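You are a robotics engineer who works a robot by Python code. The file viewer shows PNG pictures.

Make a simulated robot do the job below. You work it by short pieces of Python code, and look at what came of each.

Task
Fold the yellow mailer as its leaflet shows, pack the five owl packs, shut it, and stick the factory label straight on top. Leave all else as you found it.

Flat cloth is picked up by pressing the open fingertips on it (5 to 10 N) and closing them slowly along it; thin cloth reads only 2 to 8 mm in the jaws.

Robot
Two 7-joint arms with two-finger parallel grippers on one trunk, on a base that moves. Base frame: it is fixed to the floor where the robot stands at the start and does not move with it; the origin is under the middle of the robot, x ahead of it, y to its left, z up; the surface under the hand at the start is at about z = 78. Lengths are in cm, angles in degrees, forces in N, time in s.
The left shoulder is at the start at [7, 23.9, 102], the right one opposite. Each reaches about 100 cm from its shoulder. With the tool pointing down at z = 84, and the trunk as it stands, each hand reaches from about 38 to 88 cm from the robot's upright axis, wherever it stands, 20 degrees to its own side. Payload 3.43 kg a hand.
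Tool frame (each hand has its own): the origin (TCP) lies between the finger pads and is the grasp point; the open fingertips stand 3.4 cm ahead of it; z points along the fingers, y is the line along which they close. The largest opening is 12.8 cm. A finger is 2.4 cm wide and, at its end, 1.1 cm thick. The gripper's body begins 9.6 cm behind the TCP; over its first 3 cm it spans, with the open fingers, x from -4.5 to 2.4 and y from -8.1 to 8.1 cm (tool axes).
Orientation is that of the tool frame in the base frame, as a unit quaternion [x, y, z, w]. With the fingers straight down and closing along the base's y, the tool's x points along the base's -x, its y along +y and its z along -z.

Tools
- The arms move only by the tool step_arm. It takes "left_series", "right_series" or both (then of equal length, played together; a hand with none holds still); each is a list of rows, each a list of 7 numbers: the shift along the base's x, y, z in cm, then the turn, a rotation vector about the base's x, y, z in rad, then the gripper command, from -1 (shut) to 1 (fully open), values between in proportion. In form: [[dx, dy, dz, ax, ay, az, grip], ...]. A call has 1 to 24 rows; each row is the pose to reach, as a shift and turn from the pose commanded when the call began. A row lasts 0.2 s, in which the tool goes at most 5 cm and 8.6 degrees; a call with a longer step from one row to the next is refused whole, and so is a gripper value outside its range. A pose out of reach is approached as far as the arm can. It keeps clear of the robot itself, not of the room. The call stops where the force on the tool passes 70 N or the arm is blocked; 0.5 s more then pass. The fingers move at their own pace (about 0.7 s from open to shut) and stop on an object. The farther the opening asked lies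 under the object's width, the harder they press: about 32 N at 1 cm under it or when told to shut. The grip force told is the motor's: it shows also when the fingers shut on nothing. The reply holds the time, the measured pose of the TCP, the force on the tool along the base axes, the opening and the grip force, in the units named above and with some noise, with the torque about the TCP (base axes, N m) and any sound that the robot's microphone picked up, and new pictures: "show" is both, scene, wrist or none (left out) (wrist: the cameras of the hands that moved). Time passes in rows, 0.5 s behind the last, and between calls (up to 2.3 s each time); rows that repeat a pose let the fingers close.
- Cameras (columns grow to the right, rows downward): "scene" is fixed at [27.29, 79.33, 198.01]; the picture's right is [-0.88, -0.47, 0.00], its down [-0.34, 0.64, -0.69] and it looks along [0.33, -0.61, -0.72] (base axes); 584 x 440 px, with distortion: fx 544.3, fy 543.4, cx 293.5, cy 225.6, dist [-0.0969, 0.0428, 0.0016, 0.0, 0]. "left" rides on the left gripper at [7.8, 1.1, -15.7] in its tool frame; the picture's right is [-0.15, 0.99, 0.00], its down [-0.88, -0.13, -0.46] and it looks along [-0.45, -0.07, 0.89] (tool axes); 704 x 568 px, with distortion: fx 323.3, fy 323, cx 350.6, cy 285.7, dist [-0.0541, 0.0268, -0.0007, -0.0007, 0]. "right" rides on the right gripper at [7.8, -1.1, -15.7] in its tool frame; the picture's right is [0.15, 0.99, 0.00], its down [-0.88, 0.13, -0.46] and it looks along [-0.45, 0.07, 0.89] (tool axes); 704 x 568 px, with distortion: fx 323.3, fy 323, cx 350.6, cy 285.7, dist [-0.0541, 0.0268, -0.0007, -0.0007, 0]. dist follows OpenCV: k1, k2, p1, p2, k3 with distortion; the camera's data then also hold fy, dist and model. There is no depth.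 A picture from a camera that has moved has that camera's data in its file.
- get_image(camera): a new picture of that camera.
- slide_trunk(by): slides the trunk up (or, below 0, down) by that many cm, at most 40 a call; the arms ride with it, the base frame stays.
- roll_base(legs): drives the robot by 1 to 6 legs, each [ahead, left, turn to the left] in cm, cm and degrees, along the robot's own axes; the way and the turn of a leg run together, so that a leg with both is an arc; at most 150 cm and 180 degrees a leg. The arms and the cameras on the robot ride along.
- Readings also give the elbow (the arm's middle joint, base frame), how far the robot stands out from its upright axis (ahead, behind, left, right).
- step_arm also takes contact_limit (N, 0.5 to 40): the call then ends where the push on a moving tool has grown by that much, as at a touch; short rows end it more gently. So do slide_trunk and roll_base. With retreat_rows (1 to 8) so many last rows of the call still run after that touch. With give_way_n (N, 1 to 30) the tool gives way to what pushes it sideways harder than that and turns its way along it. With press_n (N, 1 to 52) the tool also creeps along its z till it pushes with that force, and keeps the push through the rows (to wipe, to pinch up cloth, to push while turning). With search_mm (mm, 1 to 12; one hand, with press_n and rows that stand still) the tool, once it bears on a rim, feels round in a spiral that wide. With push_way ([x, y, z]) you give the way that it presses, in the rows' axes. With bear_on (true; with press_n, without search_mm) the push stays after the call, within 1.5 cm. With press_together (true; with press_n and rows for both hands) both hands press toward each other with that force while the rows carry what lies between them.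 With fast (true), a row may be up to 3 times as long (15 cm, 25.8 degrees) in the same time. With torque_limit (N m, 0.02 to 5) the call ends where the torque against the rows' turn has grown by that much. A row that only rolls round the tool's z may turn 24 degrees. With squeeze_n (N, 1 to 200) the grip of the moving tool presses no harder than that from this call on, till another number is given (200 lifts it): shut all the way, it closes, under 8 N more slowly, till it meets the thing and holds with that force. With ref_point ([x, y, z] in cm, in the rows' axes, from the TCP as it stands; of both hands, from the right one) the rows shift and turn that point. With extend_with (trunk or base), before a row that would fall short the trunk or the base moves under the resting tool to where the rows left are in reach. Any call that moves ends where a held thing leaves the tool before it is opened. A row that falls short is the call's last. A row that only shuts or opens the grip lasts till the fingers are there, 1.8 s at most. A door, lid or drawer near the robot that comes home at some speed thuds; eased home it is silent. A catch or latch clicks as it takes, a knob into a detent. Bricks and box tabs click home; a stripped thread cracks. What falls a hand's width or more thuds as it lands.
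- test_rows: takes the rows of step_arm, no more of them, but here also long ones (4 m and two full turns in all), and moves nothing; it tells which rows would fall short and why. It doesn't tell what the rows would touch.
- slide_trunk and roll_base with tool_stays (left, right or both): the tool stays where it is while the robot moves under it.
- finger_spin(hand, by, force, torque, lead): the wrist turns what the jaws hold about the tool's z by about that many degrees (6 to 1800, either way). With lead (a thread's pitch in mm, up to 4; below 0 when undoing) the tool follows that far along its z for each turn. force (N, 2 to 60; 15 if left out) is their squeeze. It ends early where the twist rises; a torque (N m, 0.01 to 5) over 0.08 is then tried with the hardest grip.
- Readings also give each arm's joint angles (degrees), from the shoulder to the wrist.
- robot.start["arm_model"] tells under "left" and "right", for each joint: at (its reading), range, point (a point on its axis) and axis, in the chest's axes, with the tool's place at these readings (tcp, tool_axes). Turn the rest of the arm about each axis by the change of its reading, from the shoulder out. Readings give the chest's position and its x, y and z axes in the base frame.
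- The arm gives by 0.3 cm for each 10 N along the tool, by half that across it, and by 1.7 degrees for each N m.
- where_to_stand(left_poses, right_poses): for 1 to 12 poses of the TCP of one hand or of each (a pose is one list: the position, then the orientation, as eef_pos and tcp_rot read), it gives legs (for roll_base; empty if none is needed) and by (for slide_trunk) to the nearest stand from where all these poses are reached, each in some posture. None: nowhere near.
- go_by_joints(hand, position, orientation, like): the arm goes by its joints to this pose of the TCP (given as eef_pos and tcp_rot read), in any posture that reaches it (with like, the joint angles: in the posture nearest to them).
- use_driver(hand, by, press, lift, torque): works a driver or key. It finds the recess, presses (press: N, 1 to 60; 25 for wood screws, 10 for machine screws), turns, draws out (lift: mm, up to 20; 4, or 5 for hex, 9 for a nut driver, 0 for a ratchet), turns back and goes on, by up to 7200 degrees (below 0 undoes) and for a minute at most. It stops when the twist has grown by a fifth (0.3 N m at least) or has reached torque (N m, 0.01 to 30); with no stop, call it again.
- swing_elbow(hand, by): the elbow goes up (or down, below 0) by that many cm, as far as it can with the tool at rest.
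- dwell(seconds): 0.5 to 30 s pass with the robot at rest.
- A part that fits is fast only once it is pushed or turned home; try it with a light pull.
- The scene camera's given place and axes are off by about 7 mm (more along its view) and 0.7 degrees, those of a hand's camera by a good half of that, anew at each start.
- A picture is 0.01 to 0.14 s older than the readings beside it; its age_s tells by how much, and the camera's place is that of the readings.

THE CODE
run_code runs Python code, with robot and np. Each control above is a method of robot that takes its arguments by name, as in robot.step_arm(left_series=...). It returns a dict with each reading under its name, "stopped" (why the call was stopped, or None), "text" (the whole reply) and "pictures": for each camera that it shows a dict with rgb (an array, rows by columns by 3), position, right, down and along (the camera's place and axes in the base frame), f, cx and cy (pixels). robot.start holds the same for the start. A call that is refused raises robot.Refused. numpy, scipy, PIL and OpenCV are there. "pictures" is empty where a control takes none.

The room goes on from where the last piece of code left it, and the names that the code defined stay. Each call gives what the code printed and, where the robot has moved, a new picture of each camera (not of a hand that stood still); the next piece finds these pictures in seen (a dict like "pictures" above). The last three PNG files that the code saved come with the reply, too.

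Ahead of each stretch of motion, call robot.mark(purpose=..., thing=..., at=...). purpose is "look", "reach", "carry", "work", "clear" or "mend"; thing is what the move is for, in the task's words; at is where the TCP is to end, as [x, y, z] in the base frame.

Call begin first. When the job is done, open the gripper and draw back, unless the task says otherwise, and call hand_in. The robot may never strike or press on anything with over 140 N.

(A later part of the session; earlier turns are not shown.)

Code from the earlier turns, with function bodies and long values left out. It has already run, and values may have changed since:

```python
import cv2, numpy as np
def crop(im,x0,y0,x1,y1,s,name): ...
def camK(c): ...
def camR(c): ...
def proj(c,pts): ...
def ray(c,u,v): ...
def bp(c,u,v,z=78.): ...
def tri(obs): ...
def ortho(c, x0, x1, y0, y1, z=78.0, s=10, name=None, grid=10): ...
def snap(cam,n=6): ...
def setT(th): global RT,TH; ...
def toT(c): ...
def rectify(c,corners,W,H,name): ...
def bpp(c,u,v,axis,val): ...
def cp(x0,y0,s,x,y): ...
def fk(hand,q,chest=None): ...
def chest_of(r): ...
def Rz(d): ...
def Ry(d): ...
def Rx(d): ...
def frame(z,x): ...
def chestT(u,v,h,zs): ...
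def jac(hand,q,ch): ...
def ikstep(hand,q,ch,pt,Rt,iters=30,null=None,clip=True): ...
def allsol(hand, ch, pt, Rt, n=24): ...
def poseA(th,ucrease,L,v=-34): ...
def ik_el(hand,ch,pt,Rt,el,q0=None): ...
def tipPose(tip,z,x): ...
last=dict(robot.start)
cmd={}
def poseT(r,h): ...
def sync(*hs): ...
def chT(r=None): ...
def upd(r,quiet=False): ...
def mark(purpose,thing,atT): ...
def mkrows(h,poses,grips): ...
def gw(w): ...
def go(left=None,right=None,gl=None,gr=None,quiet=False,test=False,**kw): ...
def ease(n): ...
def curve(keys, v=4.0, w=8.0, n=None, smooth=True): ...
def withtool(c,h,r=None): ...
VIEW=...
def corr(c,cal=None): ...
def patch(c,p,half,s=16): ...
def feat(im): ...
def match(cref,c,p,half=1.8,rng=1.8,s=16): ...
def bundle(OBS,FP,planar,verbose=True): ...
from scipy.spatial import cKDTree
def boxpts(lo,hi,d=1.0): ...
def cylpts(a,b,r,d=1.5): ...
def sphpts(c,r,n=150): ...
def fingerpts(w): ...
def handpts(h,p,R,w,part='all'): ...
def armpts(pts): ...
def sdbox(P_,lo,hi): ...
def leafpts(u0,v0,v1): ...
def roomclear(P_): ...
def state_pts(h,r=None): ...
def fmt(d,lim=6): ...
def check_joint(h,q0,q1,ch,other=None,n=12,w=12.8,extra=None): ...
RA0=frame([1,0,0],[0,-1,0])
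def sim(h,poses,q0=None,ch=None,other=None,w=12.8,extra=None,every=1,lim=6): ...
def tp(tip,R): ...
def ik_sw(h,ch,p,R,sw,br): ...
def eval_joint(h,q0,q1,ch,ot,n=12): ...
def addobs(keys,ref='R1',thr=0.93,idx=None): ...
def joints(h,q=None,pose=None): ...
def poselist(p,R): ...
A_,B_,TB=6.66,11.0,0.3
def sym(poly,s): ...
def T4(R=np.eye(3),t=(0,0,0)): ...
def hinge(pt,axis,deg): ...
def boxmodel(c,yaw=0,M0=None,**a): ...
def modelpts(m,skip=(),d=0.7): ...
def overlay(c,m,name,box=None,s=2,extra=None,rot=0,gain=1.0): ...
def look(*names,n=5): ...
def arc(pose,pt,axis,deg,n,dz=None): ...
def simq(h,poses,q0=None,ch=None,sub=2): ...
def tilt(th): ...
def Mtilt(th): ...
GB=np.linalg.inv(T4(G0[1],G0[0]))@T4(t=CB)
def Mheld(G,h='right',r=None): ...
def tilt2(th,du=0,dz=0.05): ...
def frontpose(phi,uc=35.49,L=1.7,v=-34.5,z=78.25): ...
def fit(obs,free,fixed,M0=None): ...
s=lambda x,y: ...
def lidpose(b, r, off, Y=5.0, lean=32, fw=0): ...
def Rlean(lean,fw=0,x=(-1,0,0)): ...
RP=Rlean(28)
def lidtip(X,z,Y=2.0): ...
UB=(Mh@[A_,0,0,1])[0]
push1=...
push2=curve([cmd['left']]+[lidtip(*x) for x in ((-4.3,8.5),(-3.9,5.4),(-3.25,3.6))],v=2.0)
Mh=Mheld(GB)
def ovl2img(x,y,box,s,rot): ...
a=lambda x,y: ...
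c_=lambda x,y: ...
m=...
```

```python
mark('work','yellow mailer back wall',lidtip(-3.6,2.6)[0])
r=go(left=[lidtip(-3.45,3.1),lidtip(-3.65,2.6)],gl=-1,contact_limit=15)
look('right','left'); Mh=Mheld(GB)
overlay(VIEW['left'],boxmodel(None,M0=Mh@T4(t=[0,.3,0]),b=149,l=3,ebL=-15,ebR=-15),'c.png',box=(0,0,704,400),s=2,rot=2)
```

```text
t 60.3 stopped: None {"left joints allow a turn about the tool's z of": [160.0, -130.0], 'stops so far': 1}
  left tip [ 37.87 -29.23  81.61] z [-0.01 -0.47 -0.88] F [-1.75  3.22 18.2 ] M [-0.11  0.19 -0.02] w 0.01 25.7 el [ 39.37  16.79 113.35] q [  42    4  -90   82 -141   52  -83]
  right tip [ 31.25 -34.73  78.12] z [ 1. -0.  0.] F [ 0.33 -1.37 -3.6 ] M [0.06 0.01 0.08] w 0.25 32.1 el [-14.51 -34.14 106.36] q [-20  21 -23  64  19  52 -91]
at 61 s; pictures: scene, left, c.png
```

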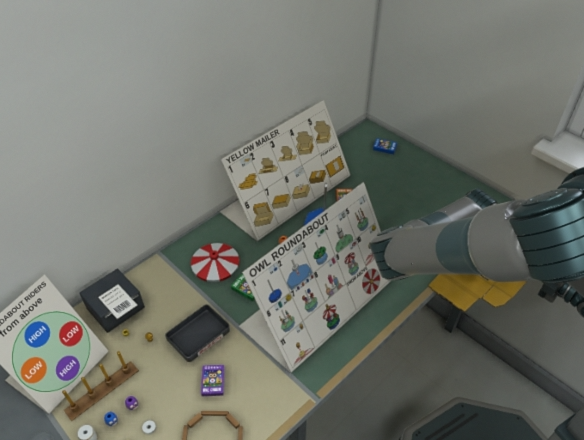

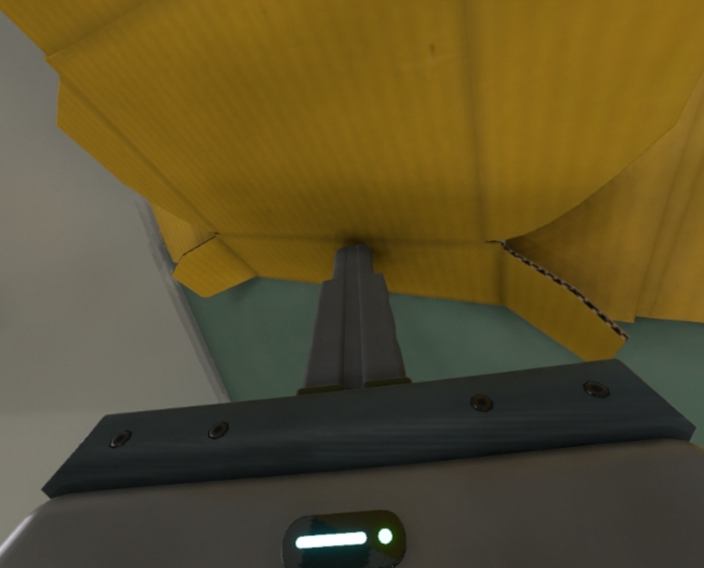

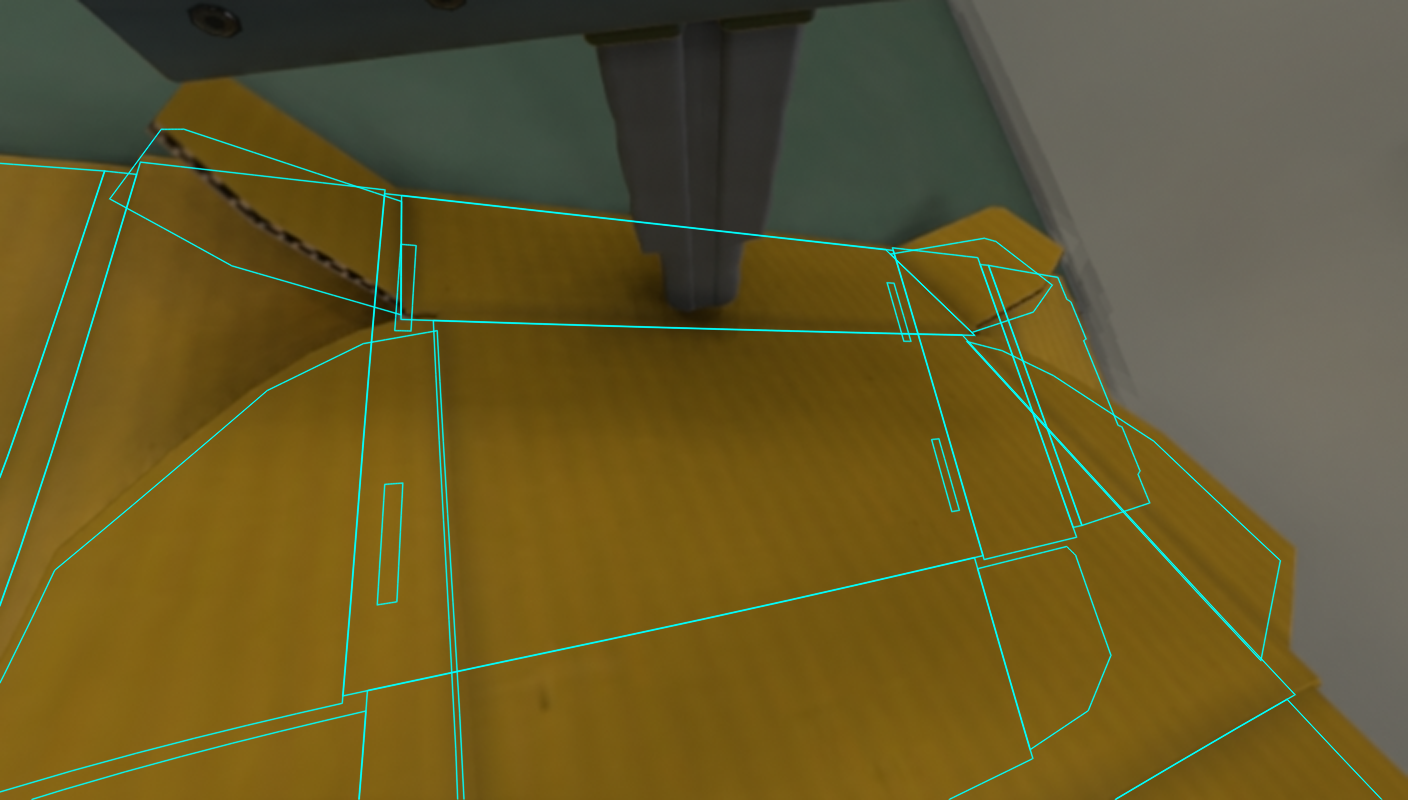

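```python
ret=curve([cmd['left']]+[lidtip(*x) for x in ((-3.5,5.5),(-3.2,9),(-1,13.5),(4.5,17.5))],v=3.2)
mark('clear','yellow mailer back wall',ret[-1][0])
r=go(left=ret,gl=-1)
look('right','left','scene'); Mh=Mheld(GB)@T4(t=[0,.3,0])
overlay(VIEW['left'],boxmodel(None,M0=Mh,b=88),'c.png',box=(0,0,704,400),s=2,rot=2)
overlay(VIEW['right'],boxmodel(None,M0=Mh,b=88),'a.png',box=(0,0,440,420),s=2.5,rot=-1)
```

```text
t 63.2 stopped: None {"left joints allow a turn about the tool's z of": [160.0, -170.0], 'stops so far': 1}
  left tip [ 46.04 -28.83  95.84] z [-0.   -0.47 -0.88] F [-0.34  0.42  0.1 ] M [-0.    0.01  0.  ] w 0.01 24.9 el [ 46.35  17.68 120.74] q [  54    8  -83   92 -128   64  -84]
  right tip [ 31.28 -34.76  78.15] z [ 1.   -0.01  0.  ] F [ 0.02 -0.41 -0.3 ] M [0.01 0.03 0.  ] w 0.25 31.3 el [-14.41 -33.72 106.79] q [-20  21 -23  64  19  52 -91]
at 63 s; pictures: scene, left, c.png, a.png
```

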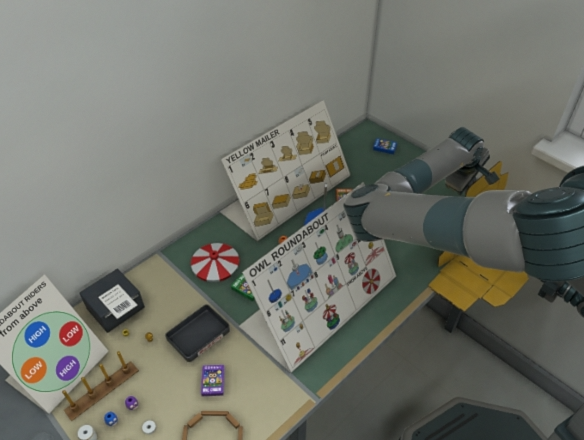

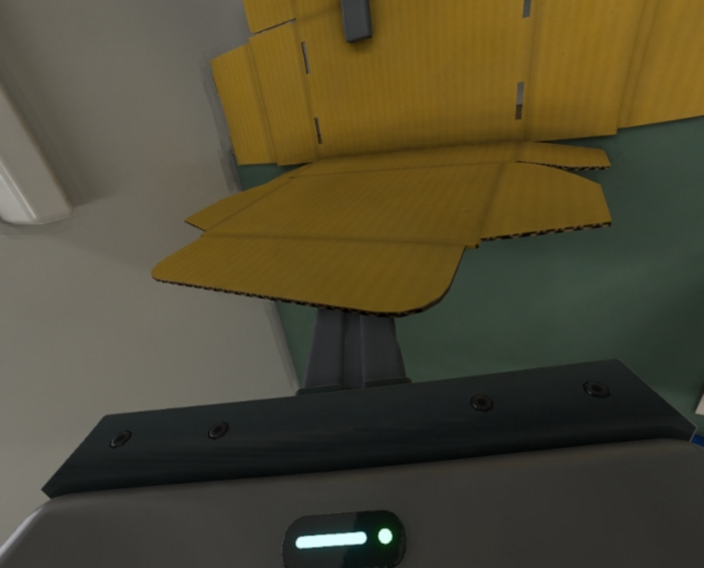

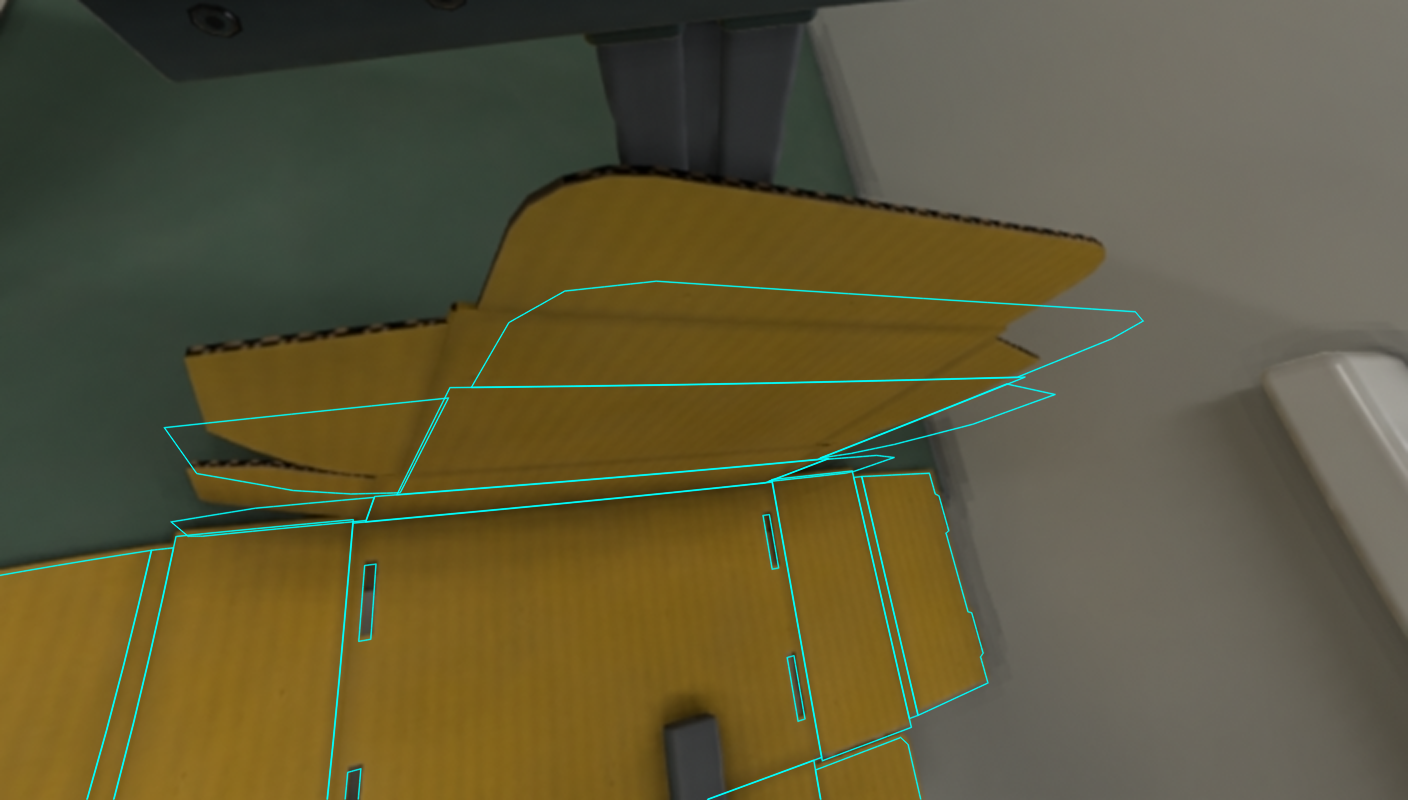

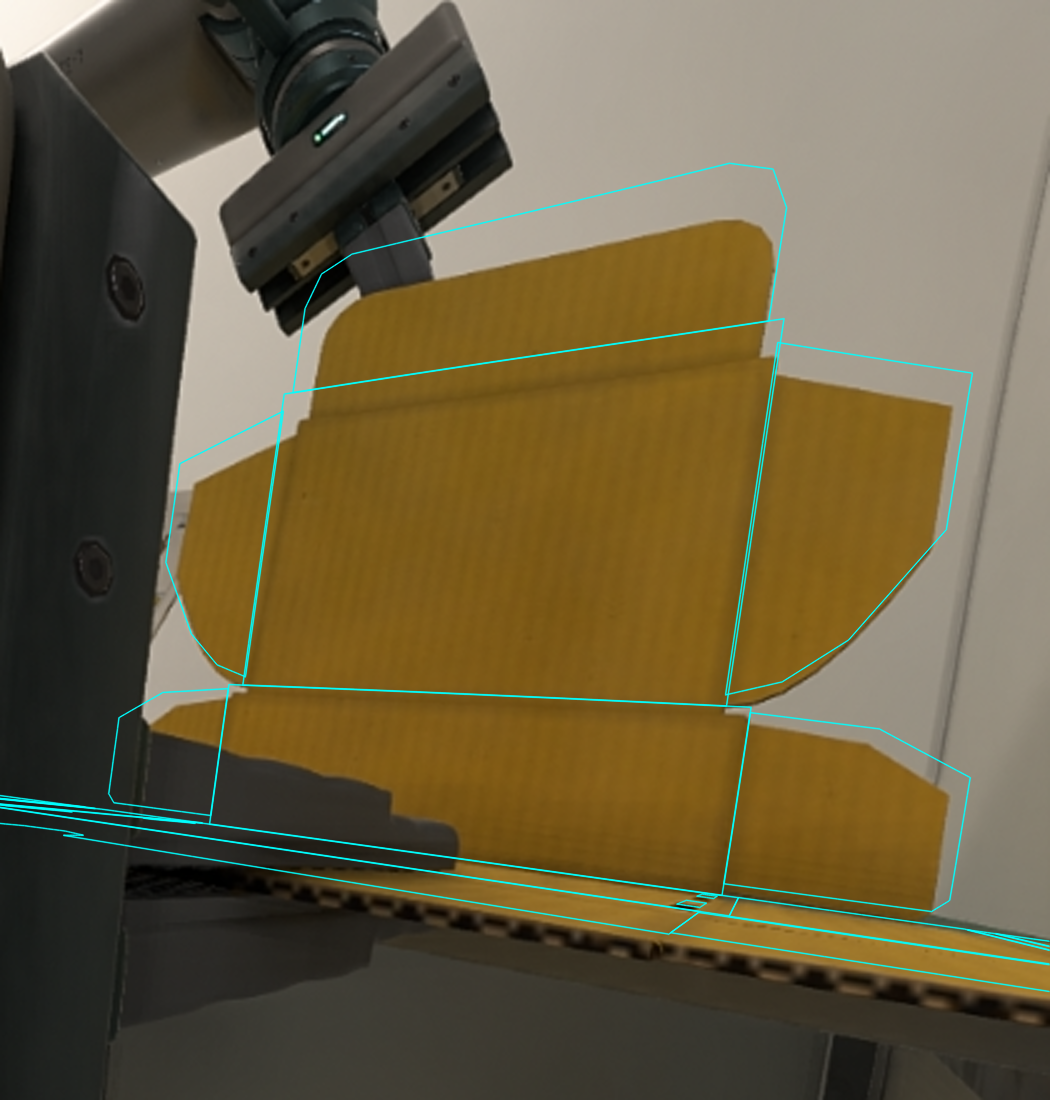

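```python
m,d=fit([('right','lid',3,a(777,357)),('right','lid',2,a(301,421)),('right','back',3,a(746,712)),('right','dR',4,a(951,407)),('right','ebR',3,a(948,796)),('right','ebR',4,a(868,744)),('left','back',2,c_(362,477)),('left','lid',2,c_(454,308)),('left','dL',4,c_(185,355)),('left','dR',4,c_(1040,357)),('left','ebL',3,c_(187,470)),('left','ebL',2,c_(199,499))],{'b':80,'l':0,'ebL':-10,'ebR':-5,'dy':0},{},M0=Mh)
tipL=poseT(last,'left'); tipL=tipL[0]+3.4*tipL[1][:,2]
print(m['lid'],m['tuck'][3],tipL)
print(cKDTree(modelpts(m,d=0.2)).query(handpts('left',*poseT(last,'left'),0))[0].min())
```

```text
{'b': 81.65, 'l': 0.97, 'ebL': -11.66, 'ebR': -13.4, 'dy': 0.04} res [-0.2 -1.  -0.9 -1.1  0.1 -1.2 -0.1 -2.1 -2.   0.9 -1.2  0.6 -6.2  0.3  2.4  0.   2.2  1.   1.4 -0.4  0.4  0.4  0.3 -0.1]
[[ 42.41 -40.75  84.48]
 [ 42.52 -21.25  84.44]
 [ 44.18 -21.23  97.27]
 [ 44.07 -40.73  97.31]] [ 44.83 -22.28 102.36] [ 46.04 -28.83  95.84]
0.043324176728620156
at 63 s; pictures: none, as the robot has not moved
```

```python
ret=curve([cmd['left'],lidtip(11.5,17,3)],v=2.6)
mark('clear','yellow mailer back wall',ret[-1][0])
r=go(left=ret,gl=-1)
look('right','left','scene')
overlay(VIEW['left'],boxmodel(None,M0=Mh,b=72),'c.png',box=(0,0,704,400),s=2,rot=2)
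overlay(VIEW['right'],boxmodel(None,M0=Mh,b=72),'a.png',box=(0,0,440,420),s=2.5,rot=-1)
```

```text
t 64.5 stopped: None {"left joints allow a turn about the tool's z of": [90.0, -220.0], 'stops so far': 1}
  left tip [ 53.06 -28.01  95.23] z [-0.   -0.47 -0.88] F [-0.67 -0.53 -0.7 ] M [ 0.03 -0.01  0.01] w 0.01 25.2 el [ 47.67  17.97 122.58] q [  57    9  -82   82 -120   60  -96]
  right tip [ 31.29 -34.74  78.15] z [ 1.   -0.01  0.  ] F [-0.85  0.05 -0.9 ] M [0.03 0.05 0.02] w 0.25 31.5 el [-14.37 -33.76 106.75] q [-20  21 -23  64  19  52 -91]
at 65 s; pictures: scene, left, c.png, a.png
```

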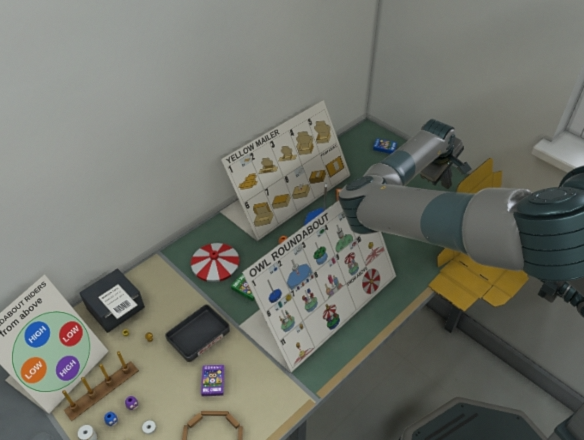

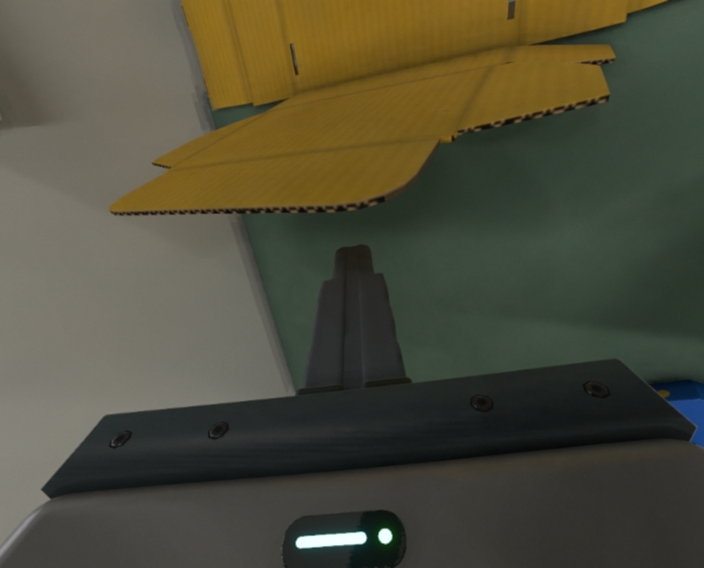

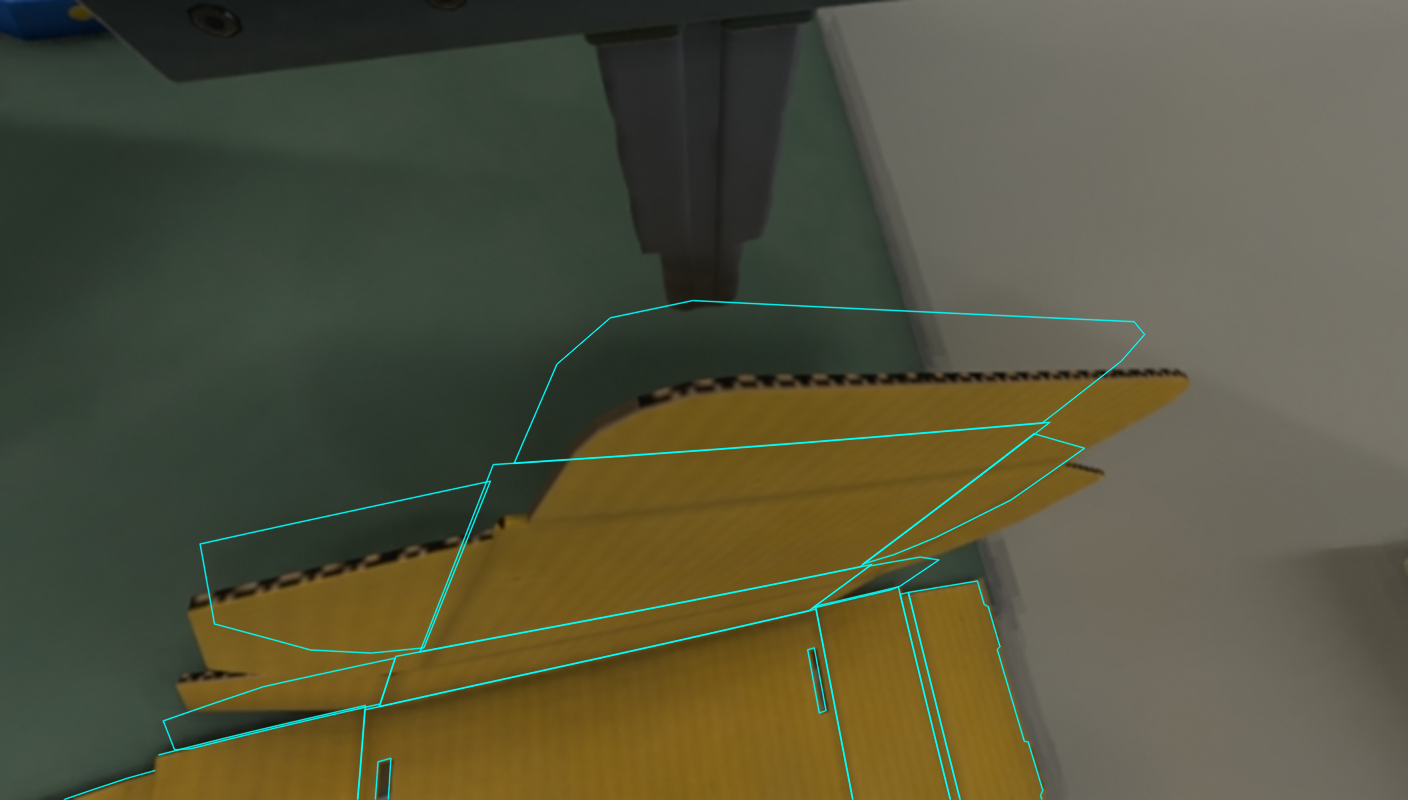

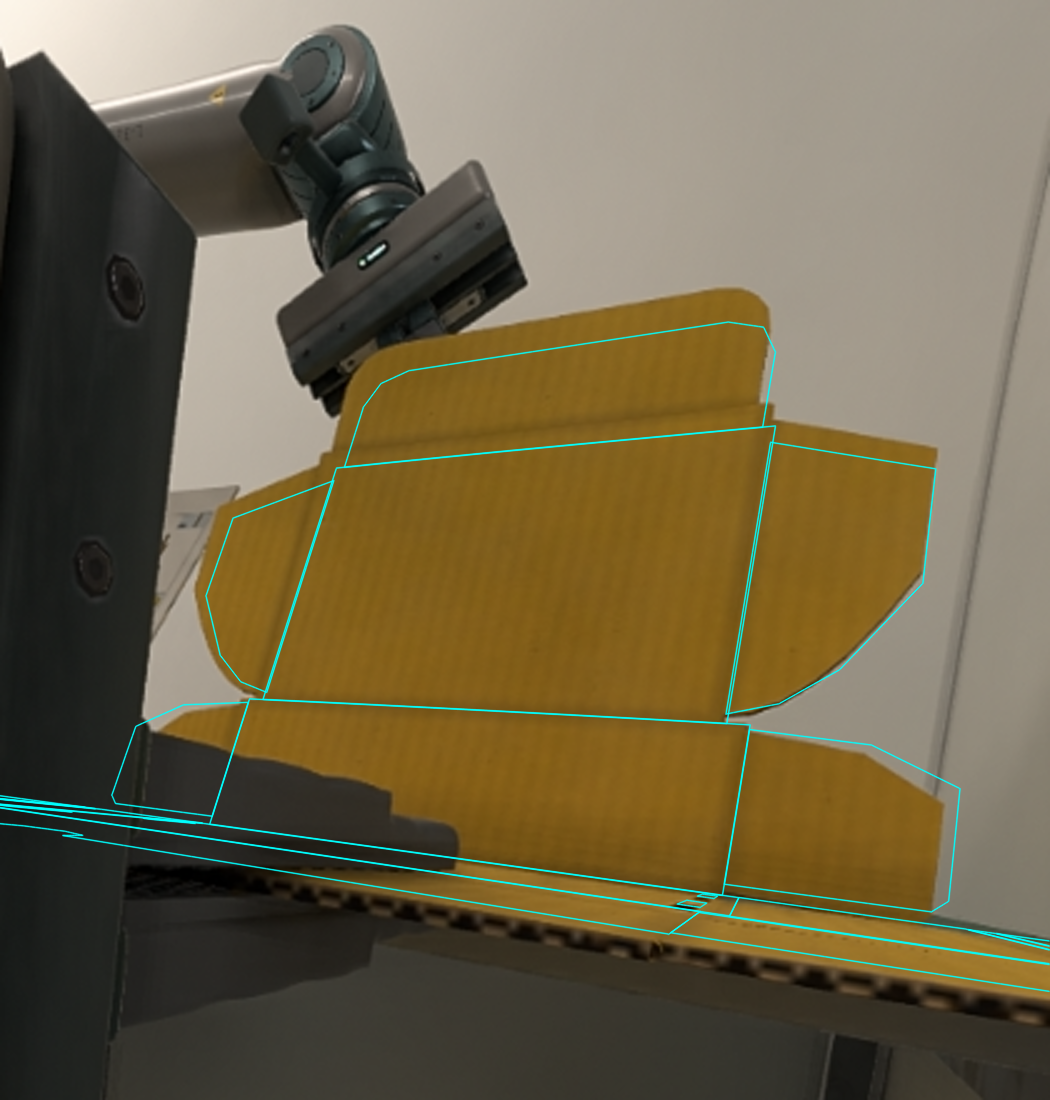

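```python
def com(m):
    S=0;C=np.zeros(3)
    for k,p in m.items():
        if k.startswith('slot'): continue
        for i in range(1,len(p)-1):
            ar=np.linalg.norm(np.cross(p[i]-p[0],p[i+1]-p[0]))/2; S+=ar; C+=ar*(p[0]+p[i]+p[i+1])/3
    return C/S,S
print(com(boxmodel([0,0,0],b=76)))
sync('right'); GB=np.linalg.inv(T4(cmd['right'][1],cmd['right'][0]))@Mh
print('box centre',Mh[:3,3],np.degrees(np.arctan2(Mh[1,0],Mh[0,0])))
# left goes out first, right pushes the blank back on to the table
outL=curve([cmd['left'],tp([54,-13,96],RP),tp([47,3,96],RP),tp([41,24,92],RP)],v=4.4)
pr,Rr=cmd['right']; du=47.6-UB
VR=pr[1]
inR=[cmd['right']]*4+curve([cmd['right'],tp([pr[0]+3.4+du,VR,78.2],RA0)],n=6)
print(len(outL),len(inR))
mb=modelpts(boxmodel(None,M0=Mh,b=76,ebL=-12,ebR=-12))
sim('left',outL[:5],other=state_pts('right'),w=0,extra=mb,lim=9)
mb2=mb+[du,0,0]
sim('left',outL,other=state_pts('right'),w=0,extra=mb2,lim=9)
UF=47.6-2*A_
fp=lambda phi,uf=UF,v=VR,dz=0: (np.array([uf,v,78.33+dz])+Ry(phi)@np.array([-(1.7+3.4),0,-0.125]),Ry(phi)@RA0)
ps=inR+[fp(0)]+[fp(t) for t in 102*ease(14)]
els,qs,es=simq('right',ps); print(els[10:].T,np.round(qs[10:,5]),es.max())
```

```text
(array([ 2.77, -0.01,  4.81]), np.float64(1489.6365000000008))
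box centre [ 34.9  -31.01  78.25] -0.33205593392489313
14 10
0 tip [ 53.41 -25.75  95.45] el [ 48.  20. 122.] q [  56   12  -81   84 -120   60  -96]  {'box': 4.6}
1 tip [ 53.82 -21.58  95.71] el [ 48.  24. 123.] q [  56   17  -81   90 -119   60  -96]  {'owlleaf': 7.3, 'box': 5.5}
2 tip [ 53.97 -17.39  95.91] el [ 48.  28. 123.] q [  55   23  -81   95 -119   60  -97]  {'owlleaf': 5.1, 'box': 7.0}
3 tip [ 54.   -13.19  96.  ] el [ 47.  32. 123.] q [  55   28  -81   99 -118   59  -98]  {'owlleaf': 5.0, 'box': 7.7}
4 tip [53.24 -9.08 96.  ] el [ 46.  36. 124.] q [  54   34  -81  104 -118   58  -98]  {'owlleaf': 5.7, 'box': 8.9}
0 tip [ 53.41 -25.75  95.45] el [ 48.  20. 122.] q [  56   12  -81   84 -120   60  -96]  {'box': 0.1}
1 tip [ 53.82 -21.58  95.71] el [ 48.  24. 123.] q [  56   17  -81   90 -119   60  -96]  {'owlleaf': 7.3, 'box': 0.1}
2 tip [ 53.97 -17.39  95.91] el [ 48.  28. 123.] q [  55   23  -81   95 -119   60  -97]  {'owlleaf': 5.1, 'box': 1.3}
3 tip [ 54.   -13.19  96.  ] el [ 47.  32. 123.] q [  55   28  -81   99 -118   59  -98]  {'owlleaf': 5.0, 'box': 3.0}
4 tip [53.24 -9.08 96.  ] el [ 46.  36. 124.] q [  54   34  -81  104 -118   58  -98]  {'owlleaf': 5.7, 'box': 6.2}
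5 tip [51.42 -5.3  96.  ] el [ 45.  40. 124.] q [  52   39  -81  110 -119   58  -97]  {'owlleaf': 6.1}
6 tip [49.28 -1.68 96.  ] el [ 43.  44. 125.] q [  50   44  -81  115 -121   57  -97]  {'owlleaf': 7.9}
7 tip [47.37  2.05 96.  ] el [ 41.  47. 126.] q [  48   49  -81  120 -122   55  -97]  {}
8 tip [45.97  6.01 95.88] el [ 39.  51. 127.] q [  46   55  -81  123 -121   53  -99]  {}
9 tip [44.68  9.98 95.42] el [ 37.  54. 129.] q [  44   61  -82  124 -121   49 -102]  {}
10 tip [43.49 13.94 94.67] el [ 35.  57. 131.] q [  42   66  -83  125 -120   45 -106]  {}
11 tip [42.42 17.88 93.71] el [ 32.  59. 133.] q [  40   71  -84  125 -118   40 -111]  {}
12 tip [41.47 21.83 92.63] el [ 30.  61. 135.] q [  39   75  -86  123 -115   35 -118]  {}
13 tip [41. 24. 92.] el [ 29.  61. 136.] q [  38   77  -87  122 -112   32 -122]  {}
[[-13.34 -15.12 -17.59 -19.25 -20.1  -19.99 -18.88 -16.93 -14.25 -11.    -7.34  -3.47   0.43   4.28   6.35]
 [-34.15 -34.68 -35.17 -34.86 -33.72 -32.26 -31.34 -31.26 -31.75 -32.47 -33.15 -33.66 -33.96 -34.07 -34.05]
 [106.24 107.04 108.26 108.99 109.08 108.62 107.82 106.89 105.94 105.08 104.44 104.07 104.01 104.27 104.54]] [  51.   43.   28.   13.   -2.  -17.  -32.  -46.  -59.  -71.  -82.  -92. -100. -107. -111.] 0.002992194235927337
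at 65 s; pictures: none, as the robot has not moved
```

```python
outL=curve([cmd['left'],tp([53.6,-17,95.8],RP),tp([49.5,-10.5,93],RP)],v=3.8)
du=46.0-UB; UF=46.0-2*A_
Gb=tp([pr[0]+3.4+du,VR,78.2],RA0)
inR=[cmd['right']]*3+curve([cmd['right'],Gb],n=4)
print(len(outL),len(inR))
sim('left',outL[3:],other=state_pts('right'),w=0,extra=mb+[du,0,0],lim=9)
mark('reach','yellow mailer front wall',fp(0,UF)[0])
r=go(left=outL,right=inR,gl=-1,gr=-1,quiet=True)
Mh=Mheld(GB); CB=Mh[:3,3].copy(); CB[2]=78.33; print(CB)
UF=CB[0]-A_
sl=[Gb]+curve([Gb,fp(0,UF)],v=2.4)
r=go(right=sl+[sl[-1]],gr=[gw(1.6)]*len(sl)+[-1])
look('left','right','scene')
overlay(VIEW['left'],boxmodel(CB,yaw=-0.3,b=76,ebL=-12,ebR=-12),'c.png',box=(0,0,704,400),s=2,rot=2)
overlay(VIEW['right'],boxmodel(CB,yaw=-0.3,b=76,ebL=-12,ebR=-12),'a.png',box=(0,0,440,420),s=2.5,rot=-1)
```

```text
7 7
0 tip [ 53.59 -16.72  95.79] el [ 48.  29. 123.] q [  55   24  -81   96 -119   60  -96]  {'owlleaf': 5.3, 'box': 2.5}
1 tip [ 52.5  -13.86  95.05] el [ 47.  32. 123.] q [  54   27  -81  100 -120   59  -96]  {'owlleaf': 5.9, 'box': 2.0}
2 tip [ 50.62 -11.61  93.77] el [ 46.  34. 122.] q [  51   30  -82  104 -123   58  -94]  {'owlleaf': 6.8, 'box': 3.3}
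3 tip [ 49.5 -10.5  93. ] el [ 45.  35. 121.] q [  50   32  -82  105 -125   58  -93]  {'owlleaf': 7.4, 'box': 4.5}
[ 39.26 -30.92  78.33]
t 69.1 stopped: None {"right joints allow a turn about the tool's z of": [280.0, -120.0], 'stops so far': 1}
  left tip [ 49.46 -10.46  92.94] z [-0.   -0.47 -0.88] F [ 0.16 -0.16  0.6 ] M [0.01 0.01 0.01] w 0.01 24.6 el [ 45.09  35.71 121.15] q [  50   31  -82  106 -125   58  -94]
  right tip [ 30.72 -34.74  78.26] z [ 1.    0.   -0.01] F [0.79 0.15 0.1 ] M [-0.03 -0.01  0.01] w 0.27 31.8 el [-14.63 -34.53 107.16] q [-21  22 -23  65  20  52 -91]
at 69 s; pictures: scene, right, left, c.png, a.png
```

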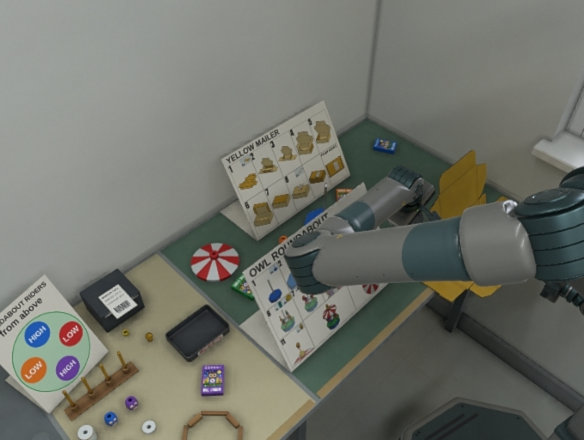

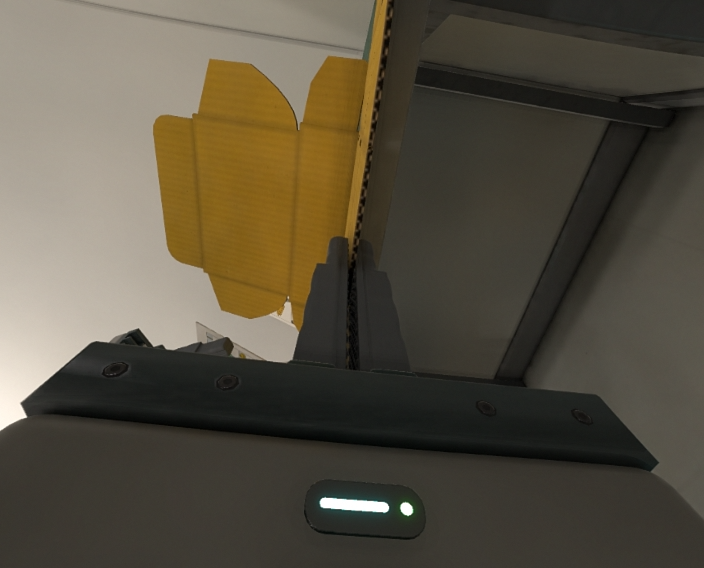

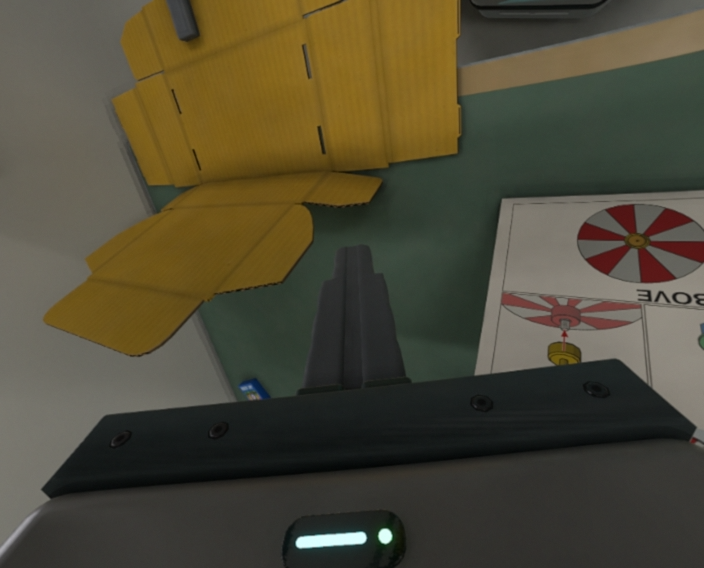

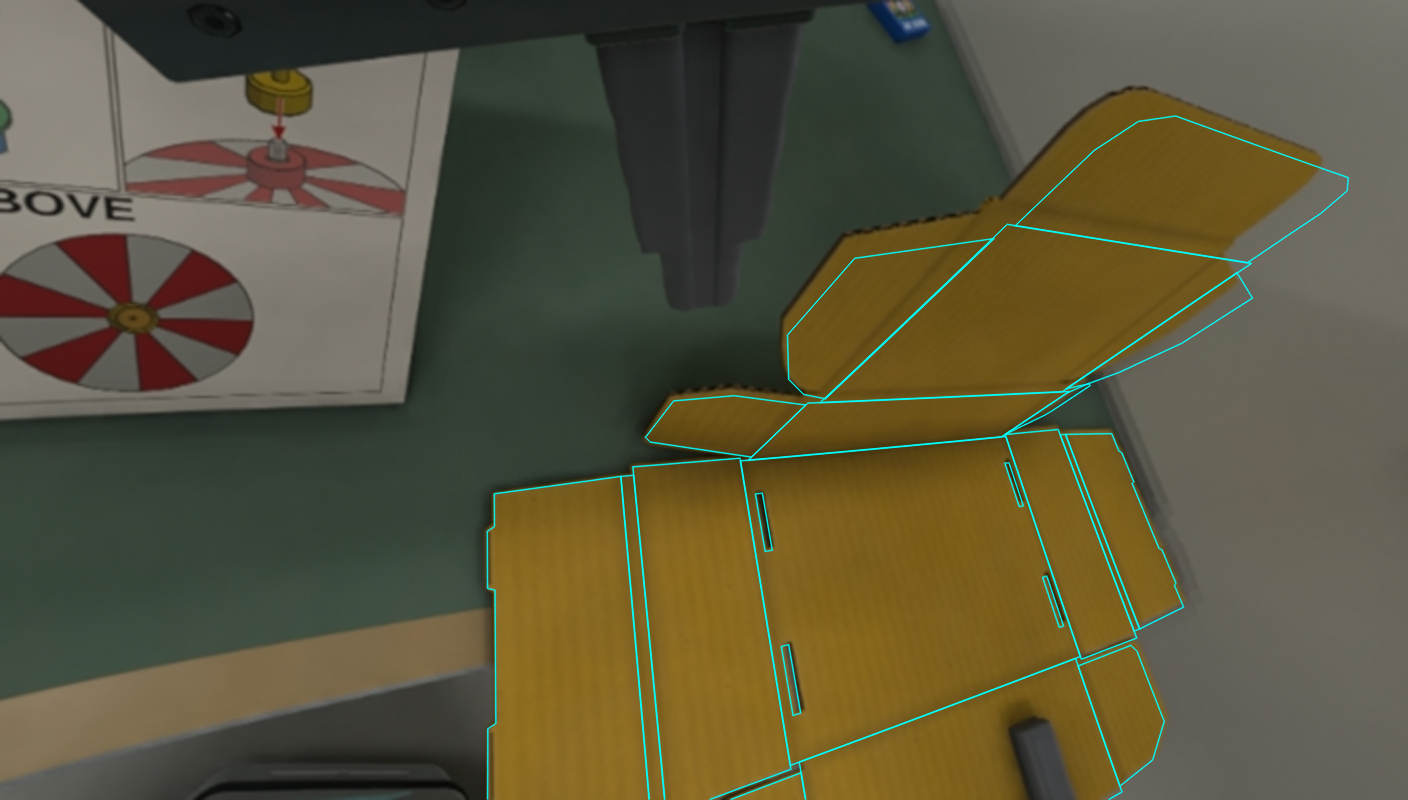

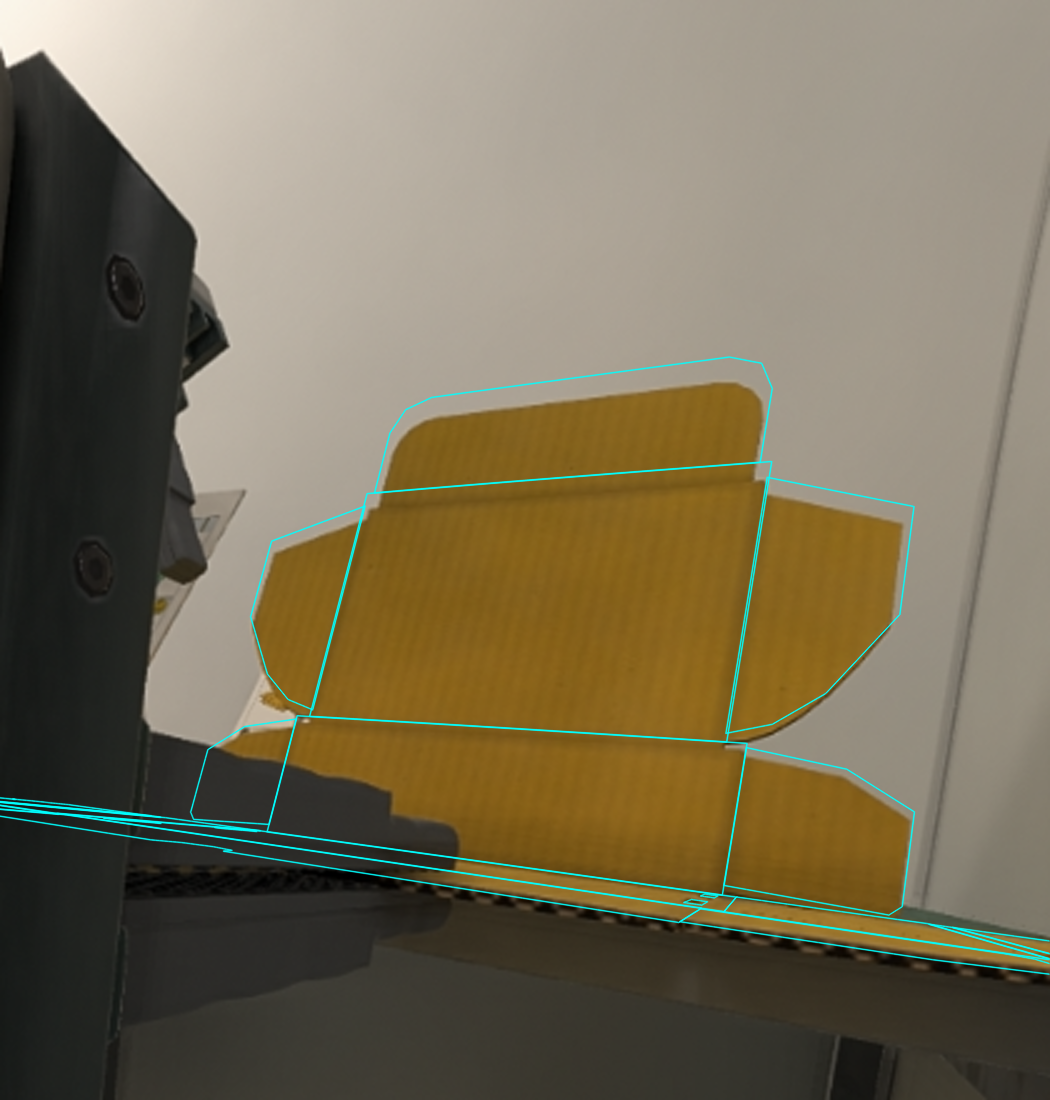

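```python
pm,Rm=poseT(last,'right'); off=cmd['right'][0]-pm
HF=np.array([UF,VR,78.33]); F0=(pm.copy(),RA0)
def fp(phi,du=0.,dz=0.,dv=0.):
    Q=Ry(phi); return (HF+Q@(F0[0]-HF)+[du,dv,dz]+off,Q@RA0)
ph=list(103*ease(14))+[98,91]
ps=[fp(t,-2.4*min(1,t/90) if i<14 else -2.4,0.0) for i,t in enumerate(ph)]
els,qs,es=simq('right',ps); print(els.T,np.round(qs[:,5]),es.max())
if els[:,1].min()>-39 and 'every row' in go(right=ps,test=True):
    mark('work','yellow mailer front wall',ps[-1][0])
    r=go(right=ps,gr=-1)
    look('left','right','scene')
    CB=CB+[-2.4,0,0]
    ST_=dict(b=73,f=91,ebL=-12,ebR=-12)
    overlay(VIEW['left'],boxmodel(CB,yaw=-0.3,**ST_),'c.png',box=(0,0,704,400),s=2,rot=2)
    overlay(VIEW['right'],boxmodel(CB,yaw=-0.3,**ST_),'a.png',box=(0,0,704,420),s=2)
```

```text
[[-16.17 -18.83 -20.7  -21.81 -21.97 -21.12 -19.42 -16.98 -13.93 -10.45  -6.73  -2.93   0.99   3.09   0.65  -2.84]
 [-34.82 -35.37 -35.08 -33.86 -32.21 -31.07 -30.84 -31.3  -32.06 -32.83 -33.44 -33.83 -34.02 -34.04 -34.02 -33.87]
 [107.63 109.05 109.98 110.23 109.85 109.07 108.08 107.02 106.   105.14 104.52 104.18 104.15 104.27 104.14 104.19]] [  44.   30.   15.   -0.  -16.  -30.  -45.  -58.  -71.  -82.  -92. -101. -109. -112. -108. -101.] 0.0004501199051314508
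test: every row is in reach
t 73.4 stopped: None {"right joints allow a turn about the tool's z of": [90.0, -130.0], 'stops so far': 1}
  left tip [ 49.48 -10.46  92.93] z [-0.   -0.47 -0.88] F [0.26 0.19 0.6 ] M [-0.02  0.    0.04] w 0.01 24.8 el [ 45.19  35.43 121.03] q [  50   32  -82  106 -125   58  -93]
  right tip [ 30.49 -34.6   80.34] z [-0.01  0.   -1.  ] F [ 1.07 -0.08  1.6 ] M [ 0.19 -0.2  -0.02] w 0.23 31.9 el [ -3.18 -33.8  103.72] q [  -5   16  -10  109   16 -102  -90]
at 73 s; pictures: scene, right, c.png, a.png
```

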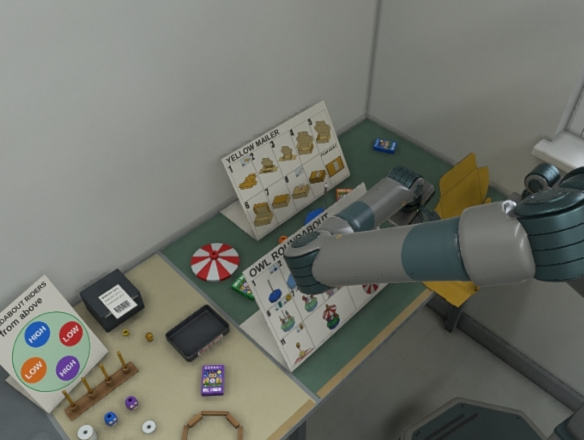

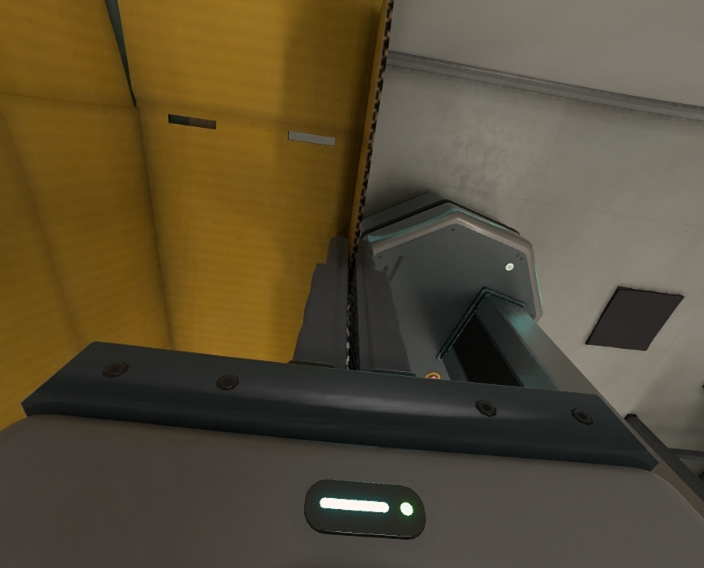

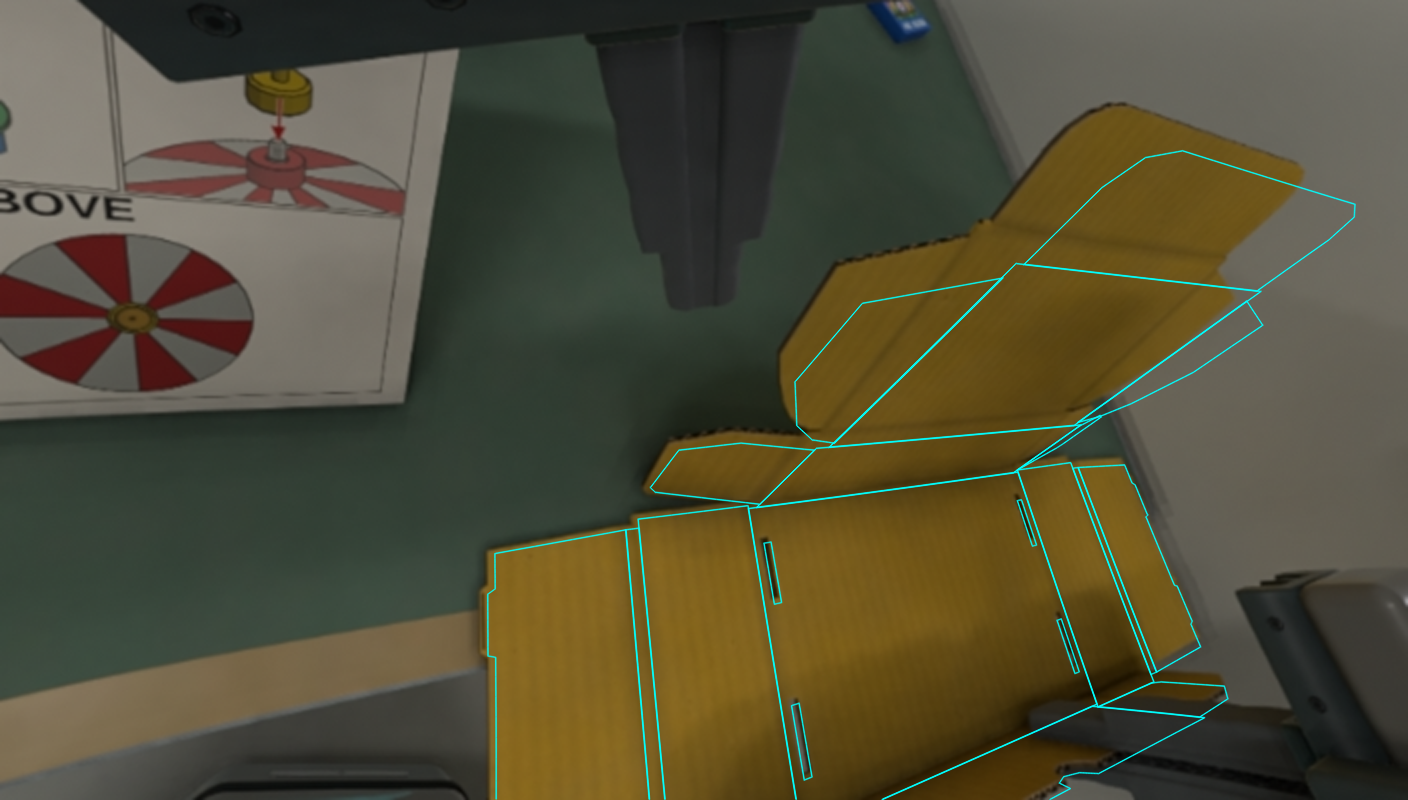

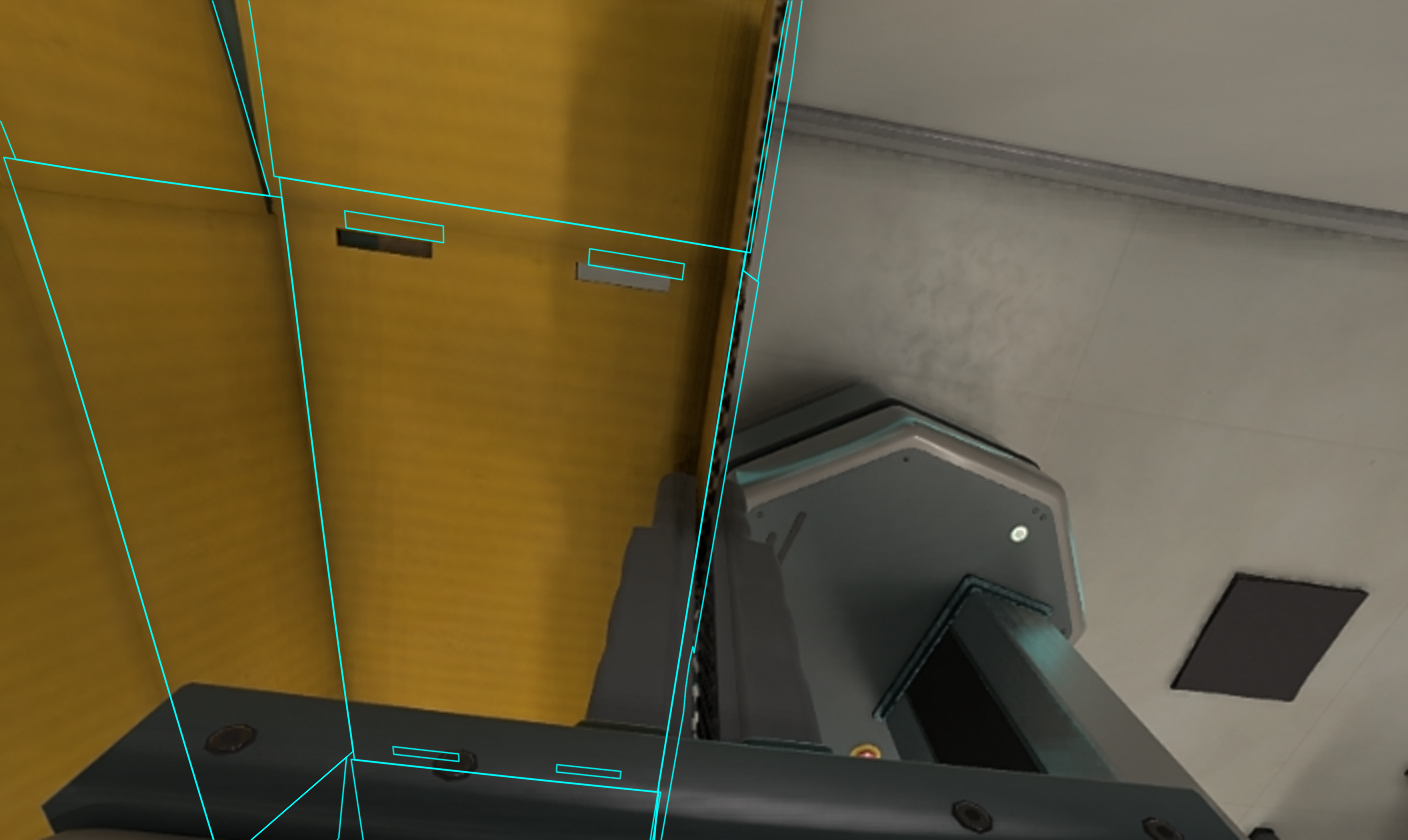

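```python
def tipbox(h,w,view=None):
    p,R=(view or VIEW[h])['tool']; out={}
    for s_ in (1,-1):
        out[f'f{s_}']=np.array([[1.2,s_*w/2,3.4],[-1.2,s_*w/2,3.4],[-1.2,s_*(w/2+1.1),3.4],[1.2,s_*(w/2+1.1),3.4]])@R.T+p
        out[f'g{s_}']=np.array([[1.2,s_*w/2,3.4],[1.2,s_*w/2,-9.6]])@R.T+p
    return out
overlay(VIEW['left'],tipbox('left',0),'a.png',box=(290,220,420,400),s=5,gain=1.8)
overlay(VIEW['R1'],tipbox('right',12.8,VIEW['R1']),'b.png',box=(150,200,560,400),s=3.4,gain=1.5)
overlay(VIEW['L1'],tipbox('left',12.8,VIEW['L1']),'c.png',box=(150,200,560,400),s=3.4,gain=1.8)
```

```text
at 73 s; pictures: a.png, b.png, c.png
```

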